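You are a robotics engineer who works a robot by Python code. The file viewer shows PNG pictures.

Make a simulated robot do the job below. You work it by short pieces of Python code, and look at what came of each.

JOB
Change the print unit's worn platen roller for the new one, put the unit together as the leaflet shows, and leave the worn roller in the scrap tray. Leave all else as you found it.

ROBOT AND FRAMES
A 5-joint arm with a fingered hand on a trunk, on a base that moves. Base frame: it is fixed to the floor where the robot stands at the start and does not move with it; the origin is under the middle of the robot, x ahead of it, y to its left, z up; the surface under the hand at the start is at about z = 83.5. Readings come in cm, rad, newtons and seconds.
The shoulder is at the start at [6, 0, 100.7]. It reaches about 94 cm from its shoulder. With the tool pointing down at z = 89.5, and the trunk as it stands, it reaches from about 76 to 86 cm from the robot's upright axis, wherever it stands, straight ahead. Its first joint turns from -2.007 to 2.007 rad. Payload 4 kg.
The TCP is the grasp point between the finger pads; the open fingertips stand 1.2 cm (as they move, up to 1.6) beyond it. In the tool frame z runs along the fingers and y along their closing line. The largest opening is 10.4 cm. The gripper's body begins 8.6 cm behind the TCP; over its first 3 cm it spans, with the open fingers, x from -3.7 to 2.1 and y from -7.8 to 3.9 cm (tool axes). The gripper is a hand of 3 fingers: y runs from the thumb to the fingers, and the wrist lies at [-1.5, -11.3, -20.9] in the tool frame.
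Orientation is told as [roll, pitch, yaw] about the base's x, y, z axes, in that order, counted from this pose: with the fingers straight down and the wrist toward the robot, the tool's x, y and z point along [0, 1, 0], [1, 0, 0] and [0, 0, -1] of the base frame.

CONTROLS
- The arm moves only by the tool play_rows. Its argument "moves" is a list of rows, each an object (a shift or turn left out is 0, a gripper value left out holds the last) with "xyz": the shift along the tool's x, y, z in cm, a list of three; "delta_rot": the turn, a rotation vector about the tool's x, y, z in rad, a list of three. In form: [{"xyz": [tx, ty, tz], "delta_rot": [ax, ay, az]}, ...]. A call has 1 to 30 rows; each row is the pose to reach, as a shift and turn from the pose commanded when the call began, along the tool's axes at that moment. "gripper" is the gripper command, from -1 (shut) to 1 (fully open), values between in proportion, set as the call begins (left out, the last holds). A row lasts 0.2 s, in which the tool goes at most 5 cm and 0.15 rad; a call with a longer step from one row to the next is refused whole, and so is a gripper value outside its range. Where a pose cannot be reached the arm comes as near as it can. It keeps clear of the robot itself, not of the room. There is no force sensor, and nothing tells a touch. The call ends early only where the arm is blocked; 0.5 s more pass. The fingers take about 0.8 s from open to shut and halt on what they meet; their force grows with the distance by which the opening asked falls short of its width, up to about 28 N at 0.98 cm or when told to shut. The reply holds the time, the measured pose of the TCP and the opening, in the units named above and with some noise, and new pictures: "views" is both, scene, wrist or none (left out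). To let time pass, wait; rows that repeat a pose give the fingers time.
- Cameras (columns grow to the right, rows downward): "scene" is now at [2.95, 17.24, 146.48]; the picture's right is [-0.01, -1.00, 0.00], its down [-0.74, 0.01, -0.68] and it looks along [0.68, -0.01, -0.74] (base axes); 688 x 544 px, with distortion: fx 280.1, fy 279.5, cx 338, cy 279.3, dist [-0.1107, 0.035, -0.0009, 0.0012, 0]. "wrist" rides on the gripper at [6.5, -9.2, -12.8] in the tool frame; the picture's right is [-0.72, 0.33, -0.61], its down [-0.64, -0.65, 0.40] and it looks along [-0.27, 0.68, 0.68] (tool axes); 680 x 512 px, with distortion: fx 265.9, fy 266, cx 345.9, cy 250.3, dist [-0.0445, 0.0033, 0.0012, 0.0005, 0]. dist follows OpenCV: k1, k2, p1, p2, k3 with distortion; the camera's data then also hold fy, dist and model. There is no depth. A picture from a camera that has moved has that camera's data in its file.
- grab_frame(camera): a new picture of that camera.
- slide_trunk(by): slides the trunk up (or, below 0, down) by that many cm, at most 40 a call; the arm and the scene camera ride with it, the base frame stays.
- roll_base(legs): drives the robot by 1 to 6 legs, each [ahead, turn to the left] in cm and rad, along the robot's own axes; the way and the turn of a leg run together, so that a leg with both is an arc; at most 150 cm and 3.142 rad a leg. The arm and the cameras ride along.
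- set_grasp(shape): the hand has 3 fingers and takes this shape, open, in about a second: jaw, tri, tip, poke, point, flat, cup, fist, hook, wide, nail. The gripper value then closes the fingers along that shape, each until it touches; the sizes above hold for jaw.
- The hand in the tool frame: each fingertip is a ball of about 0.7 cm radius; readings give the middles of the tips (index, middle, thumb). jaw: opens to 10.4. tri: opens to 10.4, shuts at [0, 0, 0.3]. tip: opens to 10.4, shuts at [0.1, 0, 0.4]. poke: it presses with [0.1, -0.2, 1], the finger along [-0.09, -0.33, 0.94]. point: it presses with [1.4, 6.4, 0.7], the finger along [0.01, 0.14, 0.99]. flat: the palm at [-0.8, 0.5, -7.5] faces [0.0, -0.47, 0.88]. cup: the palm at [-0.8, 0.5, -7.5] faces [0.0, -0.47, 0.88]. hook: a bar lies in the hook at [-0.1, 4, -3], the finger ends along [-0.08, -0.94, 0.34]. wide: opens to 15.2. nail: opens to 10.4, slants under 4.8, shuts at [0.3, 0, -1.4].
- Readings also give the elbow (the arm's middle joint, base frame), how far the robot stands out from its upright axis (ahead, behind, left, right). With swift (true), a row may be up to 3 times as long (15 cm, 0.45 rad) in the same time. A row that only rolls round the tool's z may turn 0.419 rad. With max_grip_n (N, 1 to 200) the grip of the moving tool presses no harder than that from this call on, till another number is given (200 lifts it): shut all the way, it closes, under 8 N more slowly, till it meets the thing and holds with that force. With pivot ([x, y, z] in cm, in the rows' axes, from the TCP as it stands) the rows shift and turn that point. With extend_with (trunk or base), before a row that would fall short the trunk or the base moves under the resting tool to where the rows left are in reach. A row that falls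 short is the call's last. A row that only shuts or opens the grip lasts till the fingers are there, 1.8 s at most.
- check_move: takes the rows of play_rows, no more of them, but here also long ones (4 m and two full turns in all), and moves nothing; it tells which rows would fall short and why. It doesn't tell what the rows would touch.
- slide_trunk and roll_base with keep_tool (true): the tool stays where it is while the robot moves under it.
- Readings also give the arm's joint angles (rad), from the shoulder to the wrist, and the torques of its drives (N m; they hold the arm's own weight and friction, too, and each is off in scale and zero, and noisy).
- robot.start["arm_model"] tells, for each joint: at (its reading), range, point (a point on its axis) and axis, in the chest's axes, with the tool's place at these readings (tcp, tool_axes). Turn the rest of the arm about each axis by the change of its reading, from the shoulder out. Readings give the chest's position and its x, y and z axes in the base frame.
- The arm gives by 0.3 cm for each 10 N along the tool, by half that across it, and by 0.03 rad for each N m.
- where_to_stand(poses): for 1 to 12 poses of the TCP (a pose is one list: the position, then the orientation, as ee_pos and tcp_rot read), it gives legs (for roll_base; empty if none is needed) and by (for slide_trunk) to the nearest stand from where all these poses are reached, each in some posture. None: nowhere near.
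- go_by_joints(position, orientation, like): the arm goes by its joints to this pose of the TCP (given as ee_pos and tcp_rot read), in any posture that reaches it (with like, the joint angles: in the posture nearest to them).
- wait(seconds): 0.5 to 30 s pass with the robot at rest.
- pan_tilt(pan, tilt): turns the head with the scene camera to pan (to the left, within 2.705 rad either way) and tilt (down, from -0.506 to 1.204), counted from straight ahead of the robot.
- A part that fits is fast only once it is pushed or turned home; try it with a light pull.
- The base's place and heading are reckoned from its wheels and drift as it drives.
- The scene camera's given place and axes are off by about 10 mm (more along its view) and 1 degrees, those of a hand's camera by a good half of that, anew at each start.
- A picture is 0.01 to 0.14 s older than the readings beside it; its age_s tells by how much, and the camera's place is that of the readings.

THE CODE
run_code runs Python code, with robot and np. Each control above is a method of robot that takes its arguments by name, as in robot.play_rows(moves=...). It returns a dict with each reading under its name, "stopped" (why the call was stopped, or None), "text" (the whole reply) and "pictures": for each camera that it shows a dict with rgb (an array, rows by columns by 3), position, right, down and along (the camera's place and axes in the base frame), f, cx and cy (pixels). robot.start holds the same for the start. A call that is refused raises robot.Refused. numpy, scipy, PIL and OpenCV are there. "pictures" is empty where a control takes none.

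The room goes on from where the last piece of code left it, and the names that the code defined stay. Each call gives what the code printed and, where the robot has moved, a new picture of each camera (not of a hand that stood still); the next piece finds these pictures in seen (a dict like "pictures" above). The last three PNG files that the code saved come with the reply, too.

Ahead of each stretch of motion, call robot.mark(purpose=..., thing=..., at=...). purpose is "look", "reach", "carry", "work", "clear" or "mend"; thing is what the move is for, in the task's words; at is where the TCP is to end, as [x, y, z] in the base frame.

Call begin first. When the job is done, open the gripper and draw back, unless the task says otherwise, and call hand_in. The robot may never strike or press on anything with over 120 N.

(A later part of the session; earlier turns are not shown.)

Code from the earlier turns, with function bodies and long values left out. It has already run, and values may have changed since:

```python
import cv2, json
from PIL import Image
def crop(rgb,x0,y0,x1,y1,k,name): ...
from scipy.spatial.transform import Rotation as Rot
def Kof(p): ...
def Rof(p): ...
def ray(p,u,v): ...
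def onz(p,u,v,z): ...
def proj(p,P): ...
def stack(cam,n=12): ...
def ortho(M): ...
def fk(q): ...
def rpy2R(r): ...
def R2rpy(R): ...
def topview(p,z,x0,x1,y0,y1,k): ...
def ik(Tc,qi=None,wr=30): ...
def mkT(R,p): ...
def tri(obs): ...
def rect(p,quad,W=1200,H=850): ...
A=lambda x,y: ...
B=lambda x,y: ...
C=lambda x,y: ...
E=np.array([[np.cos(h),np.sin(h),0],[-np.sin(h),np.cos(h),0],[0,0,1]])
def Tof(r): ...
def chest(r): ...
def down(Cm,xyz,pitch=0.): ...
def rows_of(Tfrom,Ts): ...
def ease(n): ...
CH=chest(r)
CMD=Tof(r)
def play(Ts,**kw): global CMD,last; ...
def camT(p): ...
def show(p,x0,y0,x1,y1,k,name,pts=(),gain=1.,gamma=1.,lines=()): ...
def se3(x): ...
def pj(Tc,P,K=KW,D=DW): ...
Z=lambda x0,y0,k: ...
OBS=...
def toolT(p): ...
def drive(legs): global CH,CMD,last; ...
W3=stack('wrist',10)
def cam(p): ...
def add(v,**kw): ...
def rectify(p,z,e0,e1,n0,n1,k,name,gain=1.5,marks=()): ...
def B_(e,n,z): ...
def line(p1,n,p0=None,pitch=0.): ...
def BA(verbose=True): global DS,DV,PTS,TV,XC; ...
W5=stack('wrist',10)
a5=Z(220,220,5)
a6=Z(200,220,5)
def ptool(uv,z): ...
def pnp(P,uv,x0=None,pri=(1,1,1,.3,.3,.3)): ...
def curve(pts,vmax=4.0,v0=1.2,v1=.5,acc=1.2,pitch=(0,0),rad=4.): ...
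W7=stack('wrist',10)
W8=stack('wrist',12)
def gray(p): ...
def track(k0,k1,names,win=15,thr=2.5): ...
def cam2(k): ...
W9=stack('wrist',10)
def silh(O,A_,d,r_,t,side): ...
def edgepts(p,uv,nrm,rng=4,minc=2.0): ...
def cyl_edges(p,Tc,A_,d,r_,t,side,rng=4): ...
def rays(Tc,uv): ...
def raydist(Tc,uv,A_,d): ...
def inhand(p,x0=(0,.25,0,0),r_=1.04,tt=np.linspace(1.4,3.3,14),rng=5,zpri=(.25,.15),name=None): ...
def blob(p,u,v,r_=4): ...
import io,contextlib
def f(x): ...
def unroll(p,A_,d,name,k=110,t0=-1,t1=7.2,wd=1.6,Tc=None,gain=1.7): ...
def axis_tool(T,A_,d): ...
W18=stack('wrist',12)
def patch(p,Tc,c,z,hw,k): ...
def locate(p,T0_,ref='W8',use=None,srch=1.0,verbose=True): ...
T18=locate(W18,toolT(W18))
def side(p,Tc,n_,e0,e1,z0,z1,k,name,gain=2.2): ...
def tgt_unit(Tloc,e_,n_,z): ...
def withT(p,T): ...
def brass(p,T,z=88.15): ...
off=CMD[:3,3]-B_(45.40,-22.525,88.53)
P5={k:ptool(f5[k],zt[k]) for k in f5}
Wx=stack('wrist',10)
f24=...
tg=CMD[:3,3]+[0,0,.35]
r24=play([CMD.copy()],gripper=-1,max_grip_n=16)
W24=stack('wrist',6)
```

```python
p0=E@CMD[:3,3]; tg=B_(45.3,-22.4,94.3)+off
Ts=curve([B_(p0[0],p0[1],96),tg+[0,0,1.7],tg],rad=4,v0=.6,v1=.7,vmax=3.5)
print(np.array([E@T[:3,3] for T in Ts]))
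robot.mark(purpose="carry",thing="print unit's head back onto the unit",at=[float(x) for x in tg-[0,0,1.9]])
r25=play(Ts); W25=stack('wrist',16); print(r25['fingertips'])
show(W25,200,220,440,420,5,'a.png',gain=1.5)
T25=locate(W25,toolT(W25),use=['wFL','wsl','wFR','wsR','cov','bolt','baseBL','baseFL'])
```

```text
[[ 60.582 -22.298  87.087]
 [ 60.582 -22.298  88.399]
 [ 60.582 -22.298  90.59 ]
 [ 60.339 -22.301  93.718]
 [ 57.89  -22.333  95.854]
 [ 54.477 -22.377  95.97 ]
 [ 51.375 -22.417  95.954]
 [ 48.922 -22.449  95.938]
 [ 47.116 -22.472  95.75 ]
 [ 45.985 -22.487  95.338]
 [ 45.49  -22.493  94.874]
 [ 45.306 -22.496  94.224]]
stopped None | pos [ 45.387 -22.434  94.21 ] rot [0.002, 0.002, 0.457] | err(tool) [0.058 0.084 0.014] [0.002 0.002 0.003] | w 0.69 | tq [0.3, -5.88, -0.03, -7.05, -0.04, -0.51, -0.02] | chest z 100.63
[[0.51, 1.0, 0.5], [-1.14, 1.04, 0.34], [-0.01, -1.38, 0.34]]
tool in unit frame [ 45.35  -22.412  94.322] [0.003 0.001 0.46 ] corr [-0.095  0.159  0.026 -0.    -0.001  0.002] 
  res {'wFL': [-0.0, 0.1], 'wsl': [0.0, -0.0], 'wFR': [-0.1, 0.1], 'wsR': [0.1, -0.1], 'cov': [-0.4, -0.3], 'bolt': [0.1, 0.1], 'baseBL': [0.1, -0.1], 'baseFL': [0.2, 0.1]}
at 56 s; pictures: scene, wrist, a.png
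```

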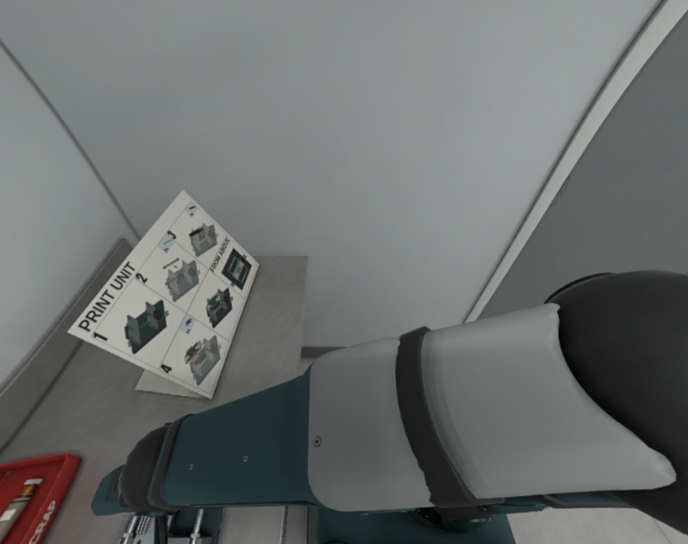

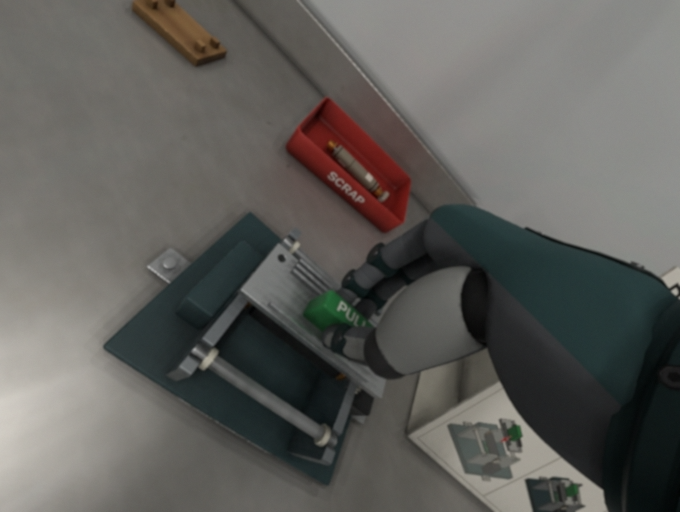

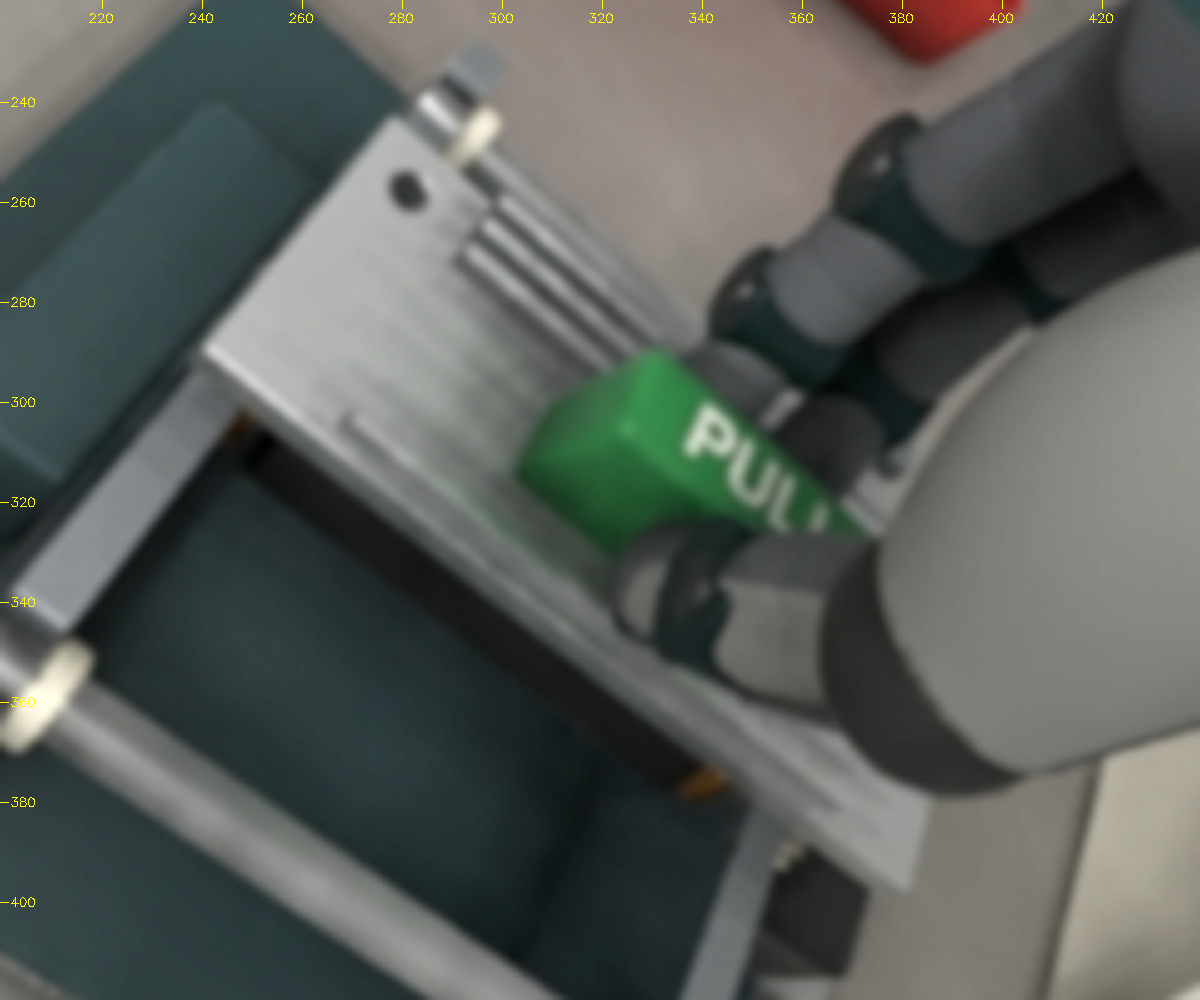

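```python
f25=dict(FL=a6(201,348),BL=a6(396,114),FR=a6(909,892),hole=a6(408,192),gFL=a6(627,427),gBL=a6(660,346),fin1=a6(505,195),fin3=a6(461,255),fin4=a6(345,417))
x25=pnp([P5[k] for k in f25],[f25[k] for k in f25])
def hpatch(p,Th,c,z,hw,k):
    g=(np.arange(int(2*hw*k)+1)/k-hw); X,Y=np.meshgrid(c[0]+g,c[1]+g,indexing='ij')
    P=np.stack([X.ravel(),Y.ravel(),np.full(X.size,z)],1)@Th[:3,:3].T+Th[:3,3]
    uv=pj(XC,P).reshape(X.shape+(2,)).astype(np.float32)
    return cv2.remap(p['rgb'].astype(np.float32),uv[...,0],uv[...,1],cv2.INTER_CUBIC)
def headpose(p,x0):
    F={'FL':(P5['FL']+[-.15,.15,0],.45),'BL':(P5['BL']+[-.15,-.15,0],.45),'FR':(P5['FR']+[.15,.15,0],.45),'fin1':(P5['fin1']+[0,-.4,0],.4),'fin3':(P5['fin3']+[0,.15,0],.5),'fin4':(P5['fin4'],.35),
       'gFL':(P5['gFL'],.4),'P':(ptool(a5(620,412),-.72),.42),'gb':(ptool(a5(440,452),1.7),.4),'fin5':(ptool(a5(745,775),1.6),.4)}
    x=x0.copy();k=30
    for it in range(3):
        P=[];UV=[];nm=[]
        for n,(c,hw) in F.items():
            a=hpatch(W5,np.eye(4),c,c[2],hw,k); b=hpatch(p,se3(x),c,c[2],hw+.3,k); m=cv2.matchTemplate(b,a,cv2.TM_CCOEFF_NORMED)
            i,j=np.unravel_index(m.argmax(),m.shape)
            if m.max()<.8 or i in(0,m.shape[0]-1) or j in(0,m.shape[1]-1): continue
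            sub=lambda a,b,c:.5*(a-c)/(a-2*b+c)
            d=np.array([(i+sub(m[i-1,j],m[i,j],m[i+1,j]))/k-.3,(j+sub(m[i,j-1],m[i,j],m[i,j+1]))/k-.3,0])
            P.append(c);UV.append(pj(XC,(se3(x)@np.r_[c+d,1])[:3])[0]);nm.append(n)
        with contextlib.redirect_stdout(io.StringIO() if it<2 else __import__('sys').stdout): x=pnp(P,UV,x0=x)
    print(nm); return x
x25b=headpose(W25,x25)
for x in (x25,x25b):
    Th=T25@se3(x); print('head frame now',E@Th[:3,3],R2rpy(Th[:3,:3]),'| seated',E@TV['W5'][:3,3],R2rpy(TV['W5'][:3,:3]))
    print('  tilt rel.',Rot.from_matrix(TV['W5'][:3,:3].T@Th[:3,:3]).as_rotvec())
    hL=(np.linalg.inv(se3(x))@np.r_[ptool(f25['hole'],(se3(x)@np.r_[P5['hole'],1])[2]),1])[:3]
    ux=(P5['FL']-P5['FR']);Lp=np.linalg.norm(ux);ux/=Lp; hR=hL-ux*2*((hL-(P5['FL']+P5['FR'])/2)@ux)
    print('  plate len',Lp,'hole model',hL,hR); 
    for h_ in(hL,hR): print('  hole now',E@(Th@np.r_[h_,1])[:3],' seated',E@(TV['W5']@np.r_[h_,1])[:3])
for nm_,p_,T in (('W8',W8,TV['W8']),('W9',W9,TV['W9'])):
    print(nm_,'pin top at z 90.6',E@onz(withT(p_,T),*OBS['pinTop'][nm_],90.6))
rectify(withT(W18,T18),89.6,45,49,-19,-15,200,'b.png',gain=1.8);
rectify(withT(W3,TV['W3']),90.2,42,50,-30,-15,75,'c.png',gain=1.5);
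```

```text
pose [-0.113 -0.135  0.314  0.027  0.02   0.024] sd [0.017 0.031 0.047 0.009 0.006 0.004] res px [ 0.5  0.   0.  -0.1  0.   0.2  0.7 -0.6 -0.3 -0.1  0.2 -0.1 -0.4 -0.3
 -0.9  0.5  0.1  0.5]
pose [-0.092 -0.137  0.319  0.018  0.017  0.019] sd [0.018 0.031 0.048 0.009 0.006 0.004] res px [ 0.1  0.2 -0.  -0.1 -0.1  0.1  0.1  0.1 -0.1 -0.1 -0.   0.1 -0.  -0.
 -0.1 -0.1  0.1 -0.1]
['FL', 'BL', 'FR', 'fin1', 'fin3', 'fin4', 'gFL', 'P', 'gb']
head frame now [ 45.22  -22.53   94.007] [0.022 0.028 0.436] | seated [ 45.122 -22.377  92.064] [-0.001  0.001  0.424]
  tilt rel. [ 0.027  0.023 -0.013]
  plate len 12.572636018066921 hole model [5.29  1.974 1.902] [-5.678  2.027  1.902]
  hole now [ 47.028 -17.16   92.167]  seated [ 47.048 -17.072  90.153]
  hole now [ 47.31  -28.121  91.925]  seated [ 47.195 -28.039  90.166]
head frame now [ 45.216 -22.509  94.003] [0.019 0.02  0.442] | seated [ 45.122 -22.377  92.064] [-0.001  0.001  0.424]
  tilt rel. [ 0.019  0.02  -0.018]
  plate len 12.572636018066921 hole model [5.264 1.991 1.901] [-5.652  2.044  1.901]
  hole now [ 47.031 -17.16   92.164]  seated [ 47.065 -17.098  90.155]
  hole now [ 47.368 -28.069  91.956]  seated [ 47.211 -28.013  90.167]
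W8 pin top at z 90.6 [ 47.031 -17.057  90.6  ]
W9 pin top at z 90.6 [ 47.084 -17.059  90.6  ]
at 56 s; pictures: b.png, c.png
```

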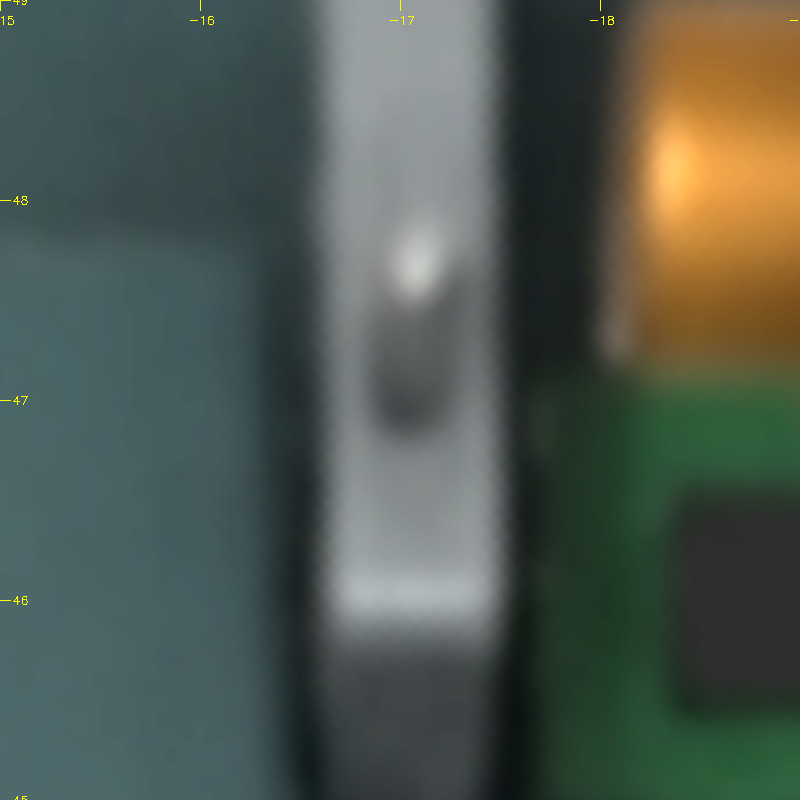

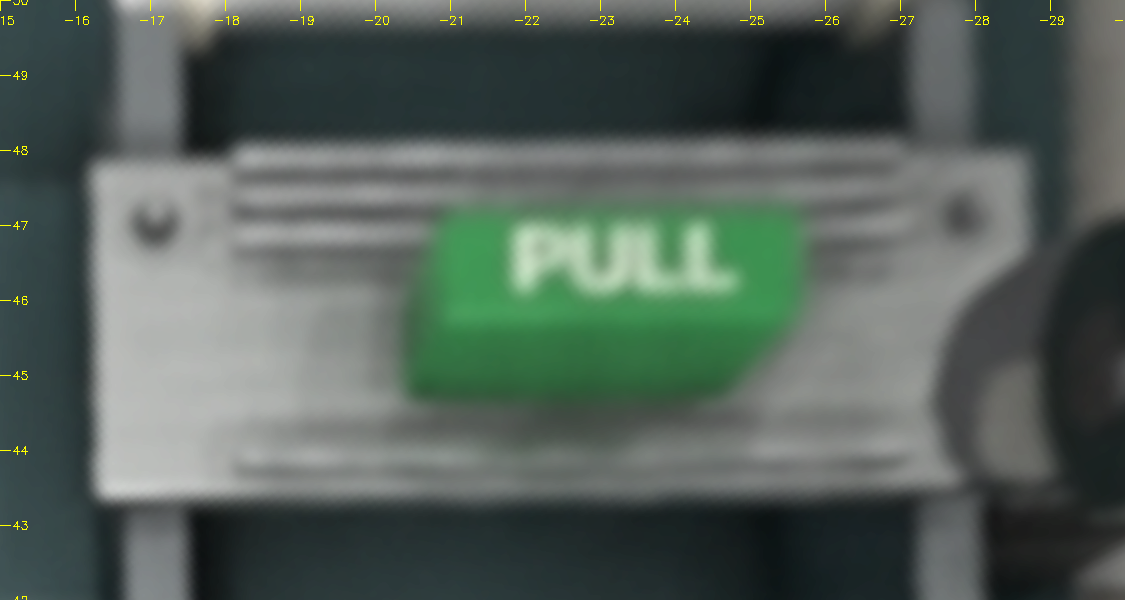

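```python
xm=(x25+2*x25b)/3
mt=(se3(xm)@np.r_[(hL+hR)/2,1])[:3]
pm=B_(47.11,-17.07/2-28.0/2,90.16)
pit=.02
Rt=T25[:3,:3]@Rot.from_rotvec([-pit,0,0]).as_matrix()
dl=(pm-Rt@mt)-T25[:3,3]; print('move',E@dl)
pe=CMD[:3,3]+dl
robot.mark(purpose="work",thing="print unit's head: push it onto its pins",at=[float(x) for x in pe-[0,0,.25]])
r26=play([down(CH,pe+[0,0,dz],pit) for dz in (1.55,1.25,1.0,.75,.5,.25,0,-.25)]); W26=stack('wrist',16); print(r26['fingertips'])
show(W26,200,220,440,420,5,'a.png',gain=1.5)
T26=locate(W26,toolT(W26),ref='W5',use=['wFL','wsl','wFR','wsR','wBL','cov','bolt','baseBL','baseFL'])
x26=headpose(W26,np.array([*xm[:3],xm[3],0,.035]))
Th=T26@se3(x26); print('head frame now',E@Th[:3,3],R2rpy(Th[:3,:3]),'| seated',E@TV['W5'][:3,3],R2rpy(TV['W5'][:3,:3]))
i1=rectify(withT(W5,TV['W5']),90.16,41,50,-30,-15,70,None); i2=rectify(withT(W26,T26),90.16,41,50,-30,-15,70,None)
Image.fromarray(np.vstack([i1,i2])).save('b.png')
```

```text
move [-0.13   0.086 -1.933]
stopped None | pos [ 45.295 -22.371  92.31 ] rot [0.002, -0.018, 0.458] | err(tool) [ 0.033  0.126 -0.266] [0.002 0.002 0.004] | w 0.69 | tq [0.93, -5.12, -0.12, -4.24, -0.04, -0.02, -0.1] | chest z 100.64
[[0.51, 1.0, 0.5], [-1.14, 1.04, 0.34], [0.01, -1.32, 0.36]]
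tool in unit frame [ 45.272 -22.313  92.327] [ 0.003 -0.018  0.459] corr [ 0.007  0.135  0.117 -0.     0.     0.   ] 
  res {'wFL': [0.1, 0.0], 'wsl': [-0.1, -0.0], 'wFR': [-0.0, 0.0], 'wsR': [0.1, -0.1], 'wBL': [0.5, 0.1], 'cov': [-0.3, -0.2], 'bolt': [-0.1, 0.1], 'baseBL': [0.1, 0.1], 'baseFL': [0.0, 0.0]}
pose [-0.06  -0.164  0.241  0.023 -0.001  0.035] sd [0.018 0.031 0.048 0.009 0.006 0.004] res px [ 0.  -0.   0.1 -0.   0.  -0.1 -0.   0.1 -0.   0.  -0.1 -0.  -0.  -0.
  0.1  0.  -0.1  0.1]
['FL', 'BL', 'FR', 'fin1', 'fin3', 'fin4', 'gFL', 'P', 'gb']
head frame now [ 45.116 -22.379  92.083] [0.003 0.005 0.424] | seated [ 45.122 -22.377  92.064] [-0.001  0.001  0.424]
at 58 s; pictures: scene, wrist, a.png, b.png
```

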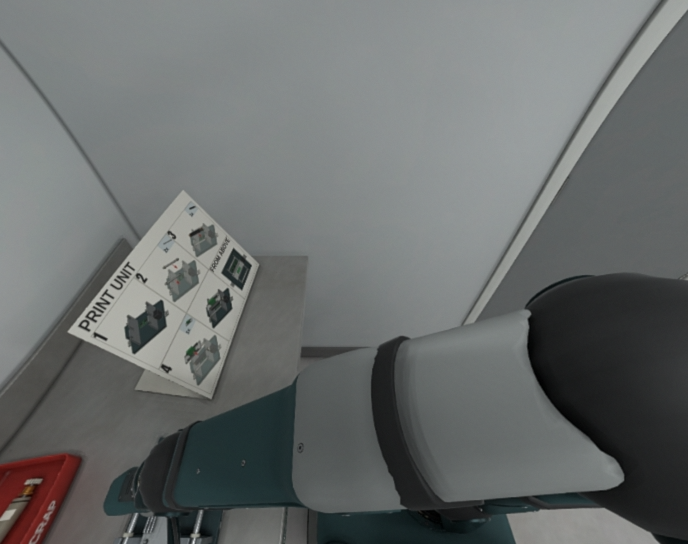

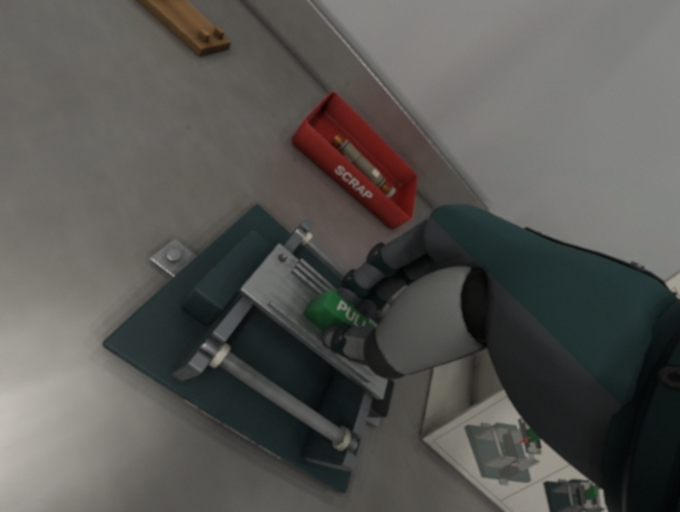

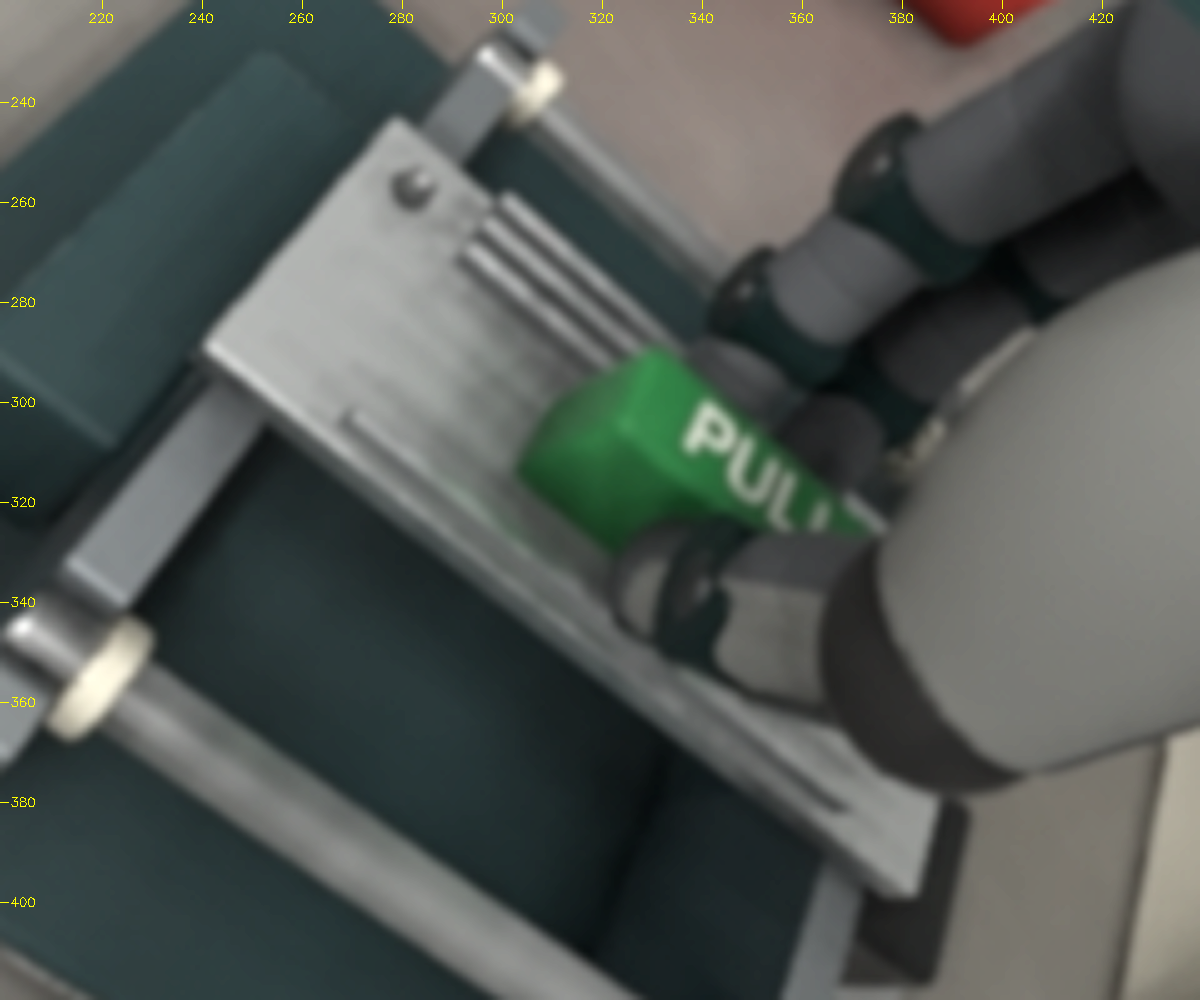

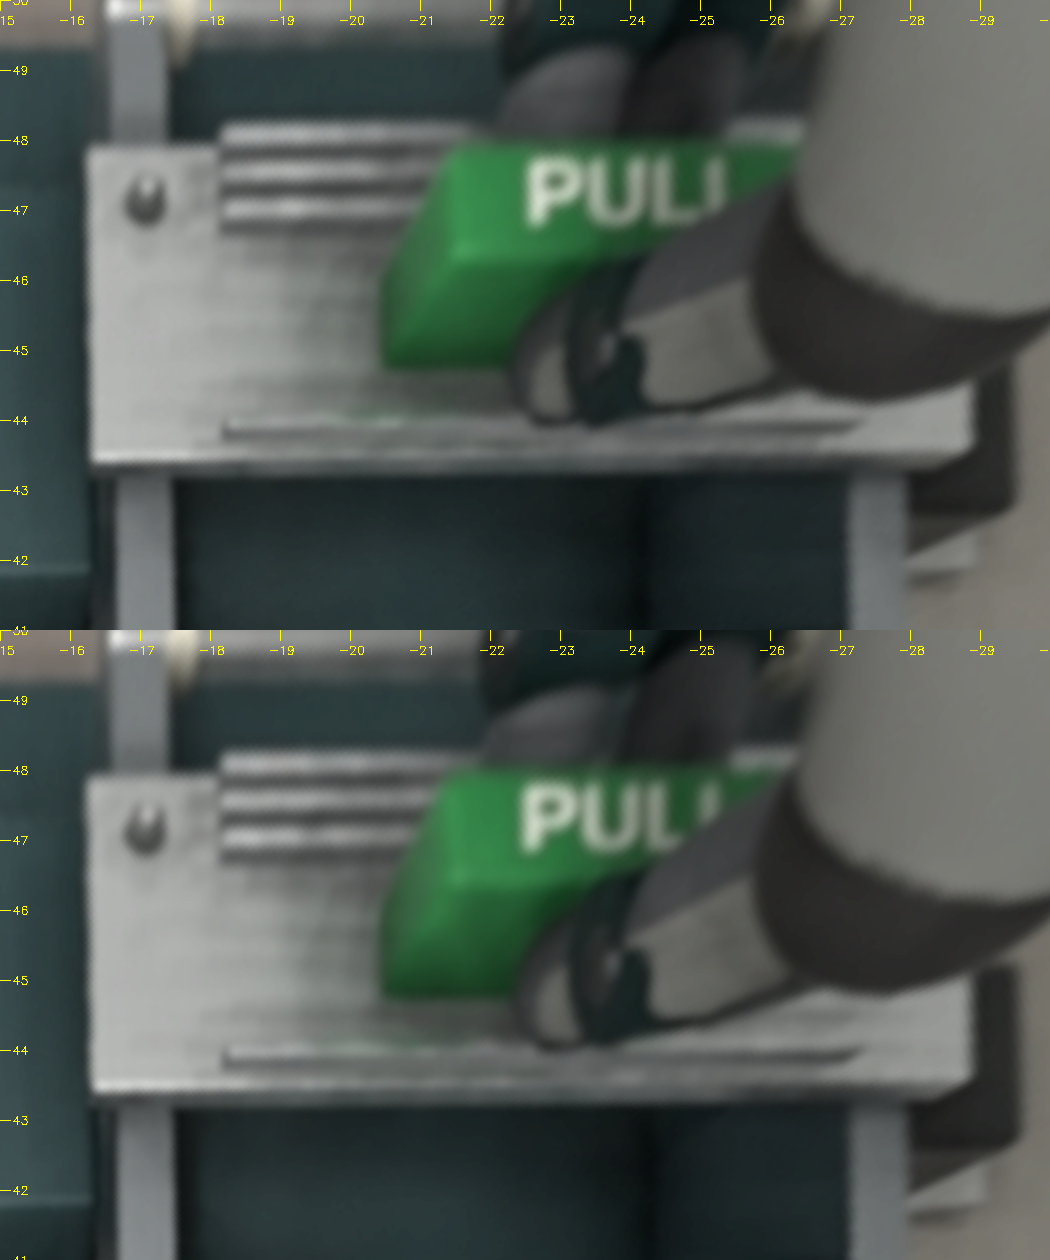

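```python
p26=CMD[:3,3].copy()
robot.mark(purpose="work",thing="print unit's head: light pull to test the hold",at=[float(x) for x in p26+[0,0,.42]])
r27=play([down(CH,p26+[0,0,dz],pit) for dz in (.22,.42)]); W27=stack('wrist',16); print(r27['fingertips'])
T27=locate(W27,toolT(W27),ref='W5',use=['wFL','wsl','wFR','wsR','wBL','cov','bolt','baseBL','baseFL'])
x27=headpose(W27,x26)
Th=T27@se3(x27); print('head frame now',E@Th[:3,3],R2rpy(Th[:3,:3]),'| seated',E@TV['W5'][:3,3],R2rpy(TV['W5'][:3,:3]))
i1=rectify(withT(W26,T26),90.16,41,50,-30,-15,70,None); i2=rectify(withT(W27,T27),90.16,41,50,-30,-15,70,None)
Image.fromarray(np.vstack([i1,i2])).save('b.png')
```

```text
stopped None | pos [ 45.285 -22.345  92.25 ] rot [0.002, -0.015, 0.459] | err(tool) [0.059 0.107 0.214] [0.005 0.002 0.003] | w 0.63 | tq [0.73, -7.48, -0.13, -6.49, -0.06, -0.37, -0.02] | chest z 100.62
[[0.51, 1.0, 0.5], [-1.14, 1.04, 0.34], [0.01, -1.32, 0.36]]
tool in unit frame [ 45.243 -22.319  92.387] [ 0.003 -0.015  0.459] corr [ 0.045  0.072  0.066 -0.    -0.    -0.002] 
  res {'wFL': [0.1, 0.0], 'wsl': [-0.1, 0.0], 'wFR': [0.0, 0.1], 'wsR': [0.1, -0.1], 'wBL': [0.5, 0.2], 'cov': [-0.3, -0.3], 'bolt': [-0.2, 0.0], 'baseBL': [-0.0, 0.0], 'baseFL': [0.1, 0.0]}
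pose [-0.052 -0.139  0.303  0.02  -0.002  0.036] sd [0.018 0.031 0.048 0.009 0.006 0.004] res px [ 0.1 -0.   0.  -0.1  0.  -0.1  0.   0.1 -0.1  0.1 -0.1 -0.1  0.  -0.
  0.1  0.  -0.1  0. ]
['FL', 'BL', 'FR', 'fin1', 'fin3', 'fin4', 'gFL', 'P', 'gb']
head frame now [ 45.111 -22.376  92.082] [0.002 0.004 0.423] | seated [ 45.122 -22.377  92.064] [-0.001  0.001  0.424]
at 59 s; pictures: scene, wrist, b.png
```

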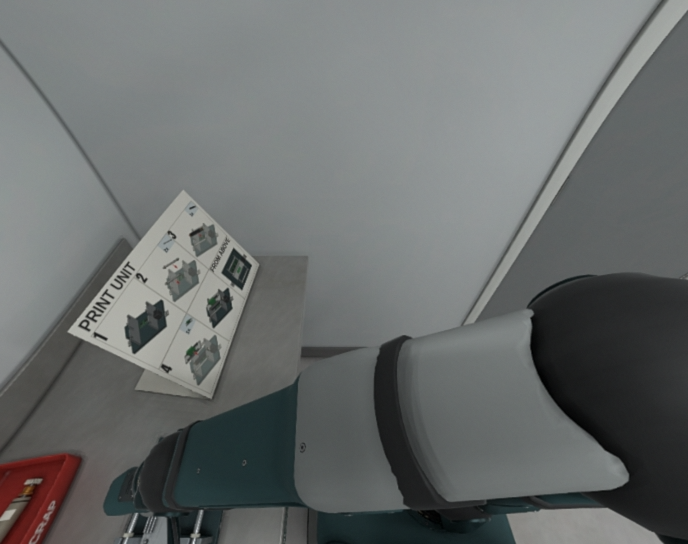

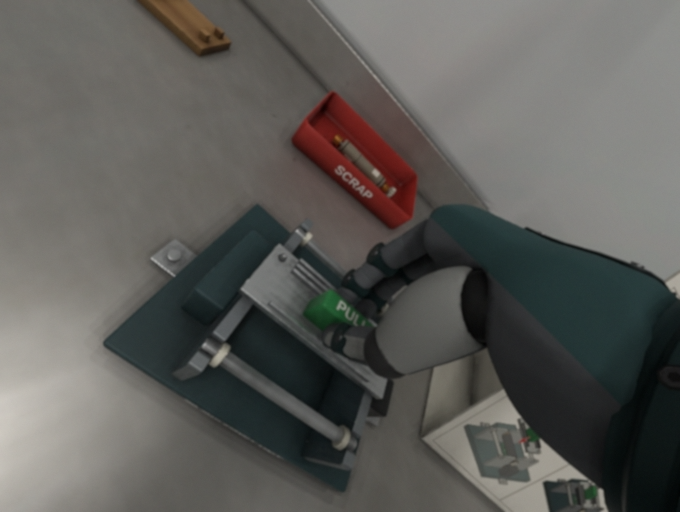

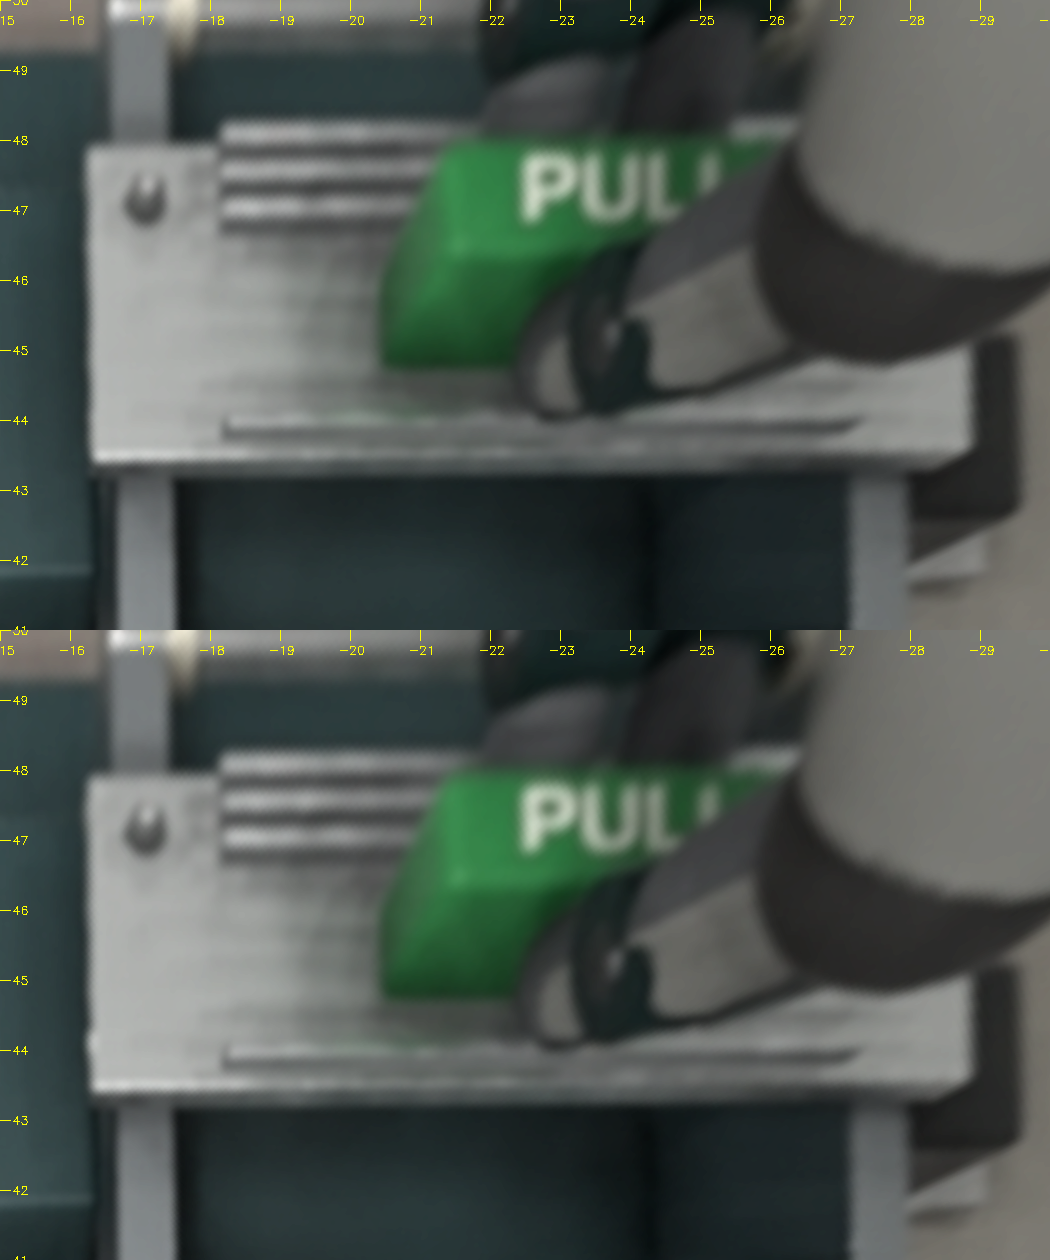

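```python
pf=B_(42.5,-22.4,104)
robot.mark(purpose="clear",thing="print unit's head: let go and draw back",at=[float(x) for x in pf])
r_=play([down(CH,p26+[0,0,.3],pit)]*2,gripper=0.0)
if r_['grip_width']>2.4:
    p0=CMD[:3,3]
    r28=play(curve([p0+[0,0,7],pf],rad=4,v0=.9,v1=1.2,pitch=(pit,0)),gripper=1)
    W28=stack('wrist',16)
    T28=locate(W28,toolT(W28),ref='W3',use=['wFL','wsl','wFR','wsR','wBL','cov','bolt','baseBL','baseFL'])
    i1=rectify(withT(W3,TV['W3']),90.16,38,53,-31,-14,42,None); i2=rectify(withT(W28,T28),90.16,38,53,-31,-14,42,None)
    Image.fromarray(np.hstack([i1,i2])).save('a.png')
    show(W28,100,20,420,270,4,'b.png',gain=1.5)
```

```text
stopped None | pos [ 45.141 -22.424  92.33 ] rot [0.002, -0.015, 0.459] | err(tool) [-0.012 -0.036  0.011] [0.005 0.002 0.003] | w 2.75 | tq [-0.05, -6.31, -0.11, -6.49, -0.08, -0.44, -0.04] | chest z 100.64
stopped None | pos [ 42.493 -22.306 103.99 ] rot [-0.001, 0.002, 0.464] | err(tool) [ 0.094 -0.002  0.01 ] [ 0.002 -0.001  0.001] | w 9.91 | tq [0.09, -3.84, -0.01, -7.24, 0.0, -0.4, 0.0] | chest z 100.63
tool in unit frame [ 42.505 -22.33  104.094] [-0.001  0.     0.468] corr [-0.03   0.167 -0.047  0.    -0.     0.   ] 
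  res {'wFL': [0.0, 0.1], 'wsl': [0.0, 0.1], 'wFR': [0.0, -0.1], 'wsR': [-0.2, -0.0], 'wBL': [-0.1, -0.1], 'cov': [0.2, 0.2], 'bolt': [-0.0, -0.1], 'baseBL': [0.1, -0.0], 'baseFL': [-0.1, -0.0]}
at 62 s; pictures: scene, wrist, a.png, b.png
```

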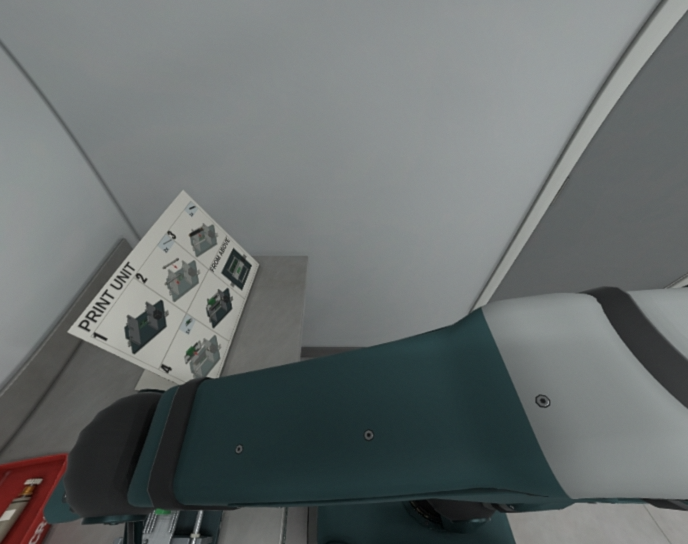

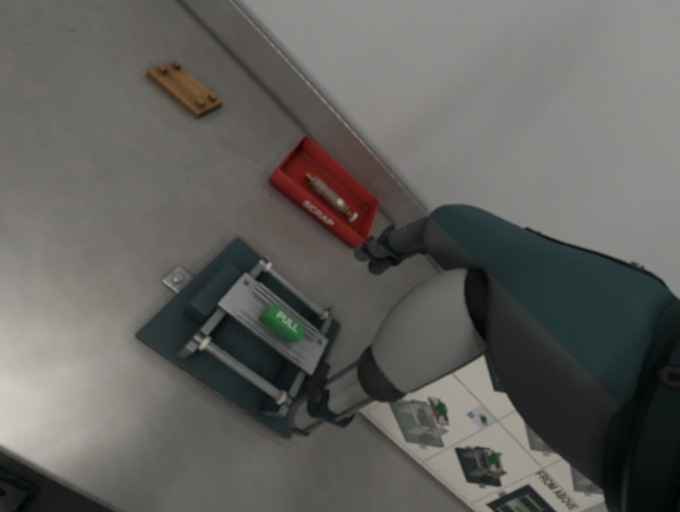

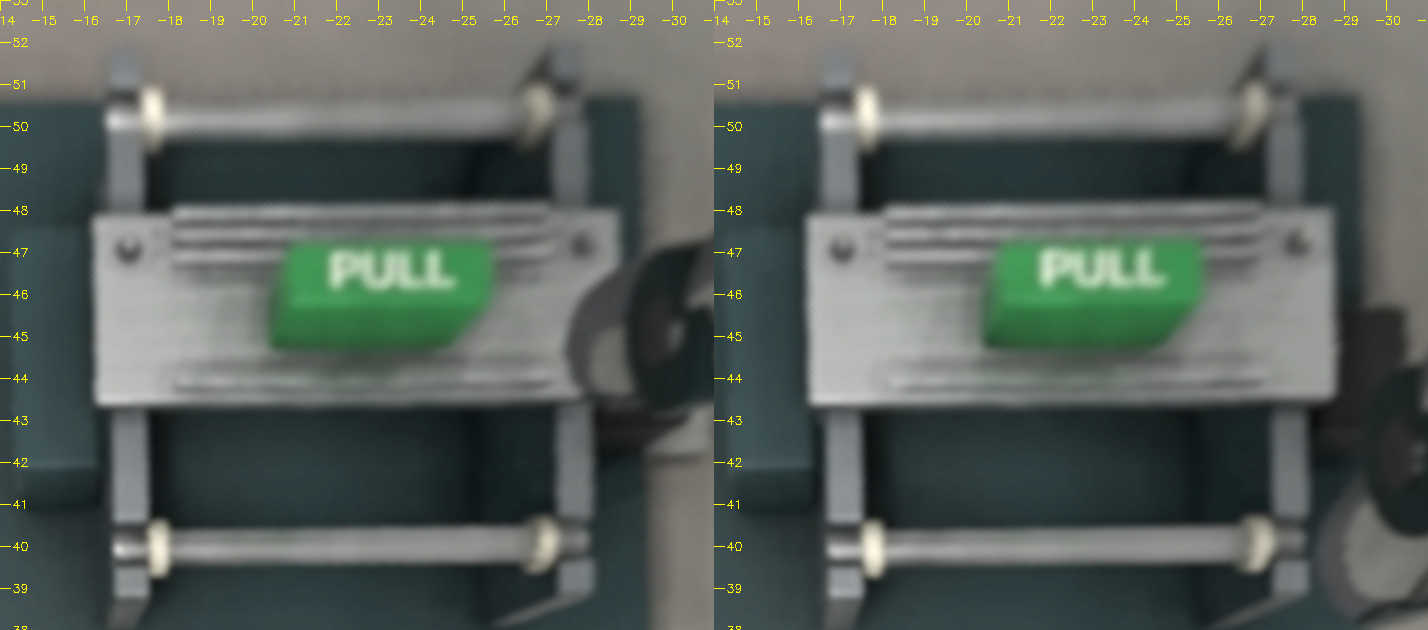

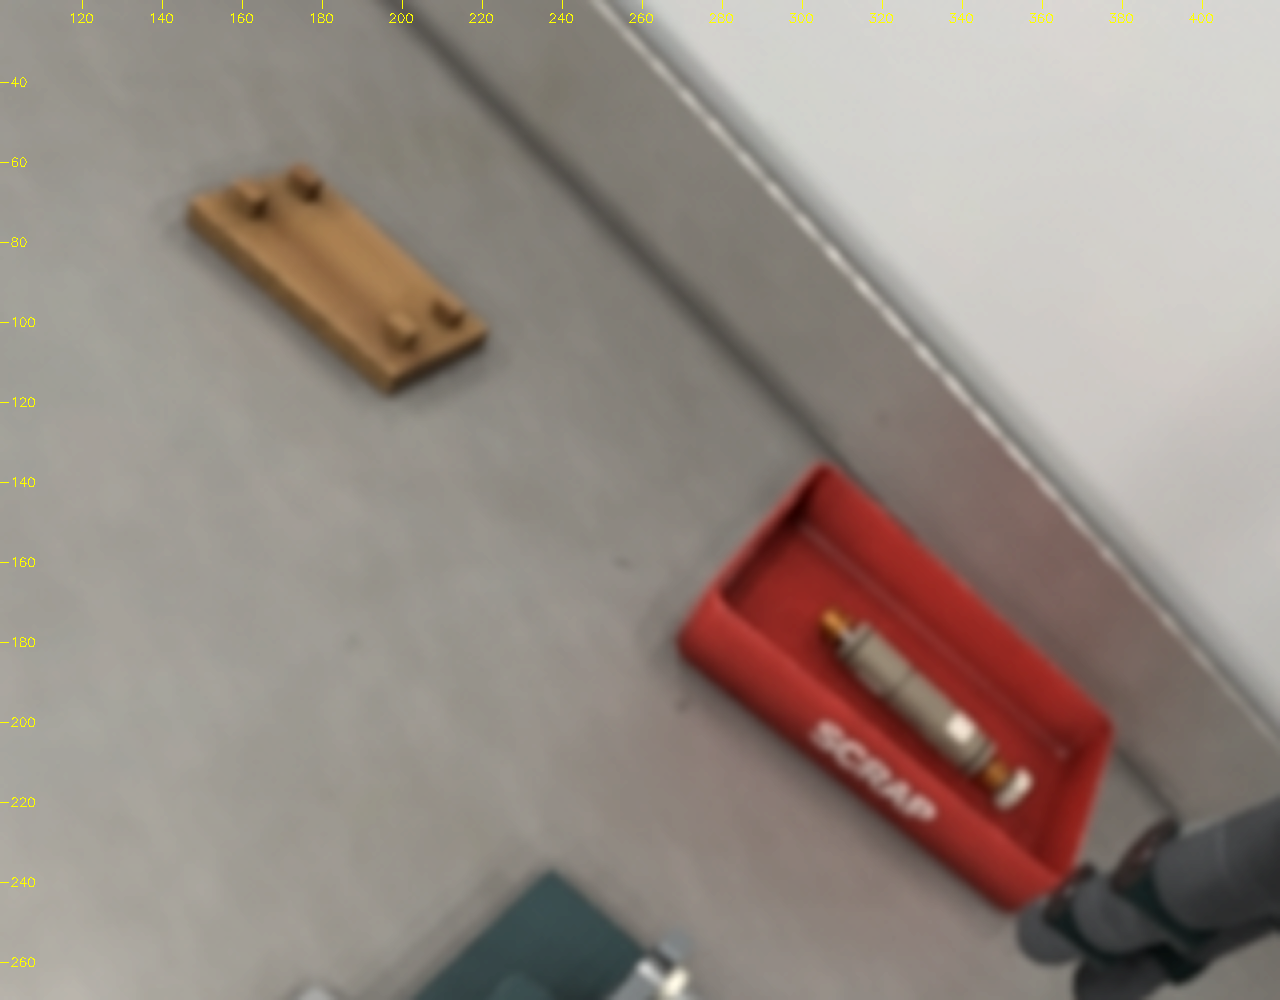

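Request:
hand_in()

```text
Handed in.
```

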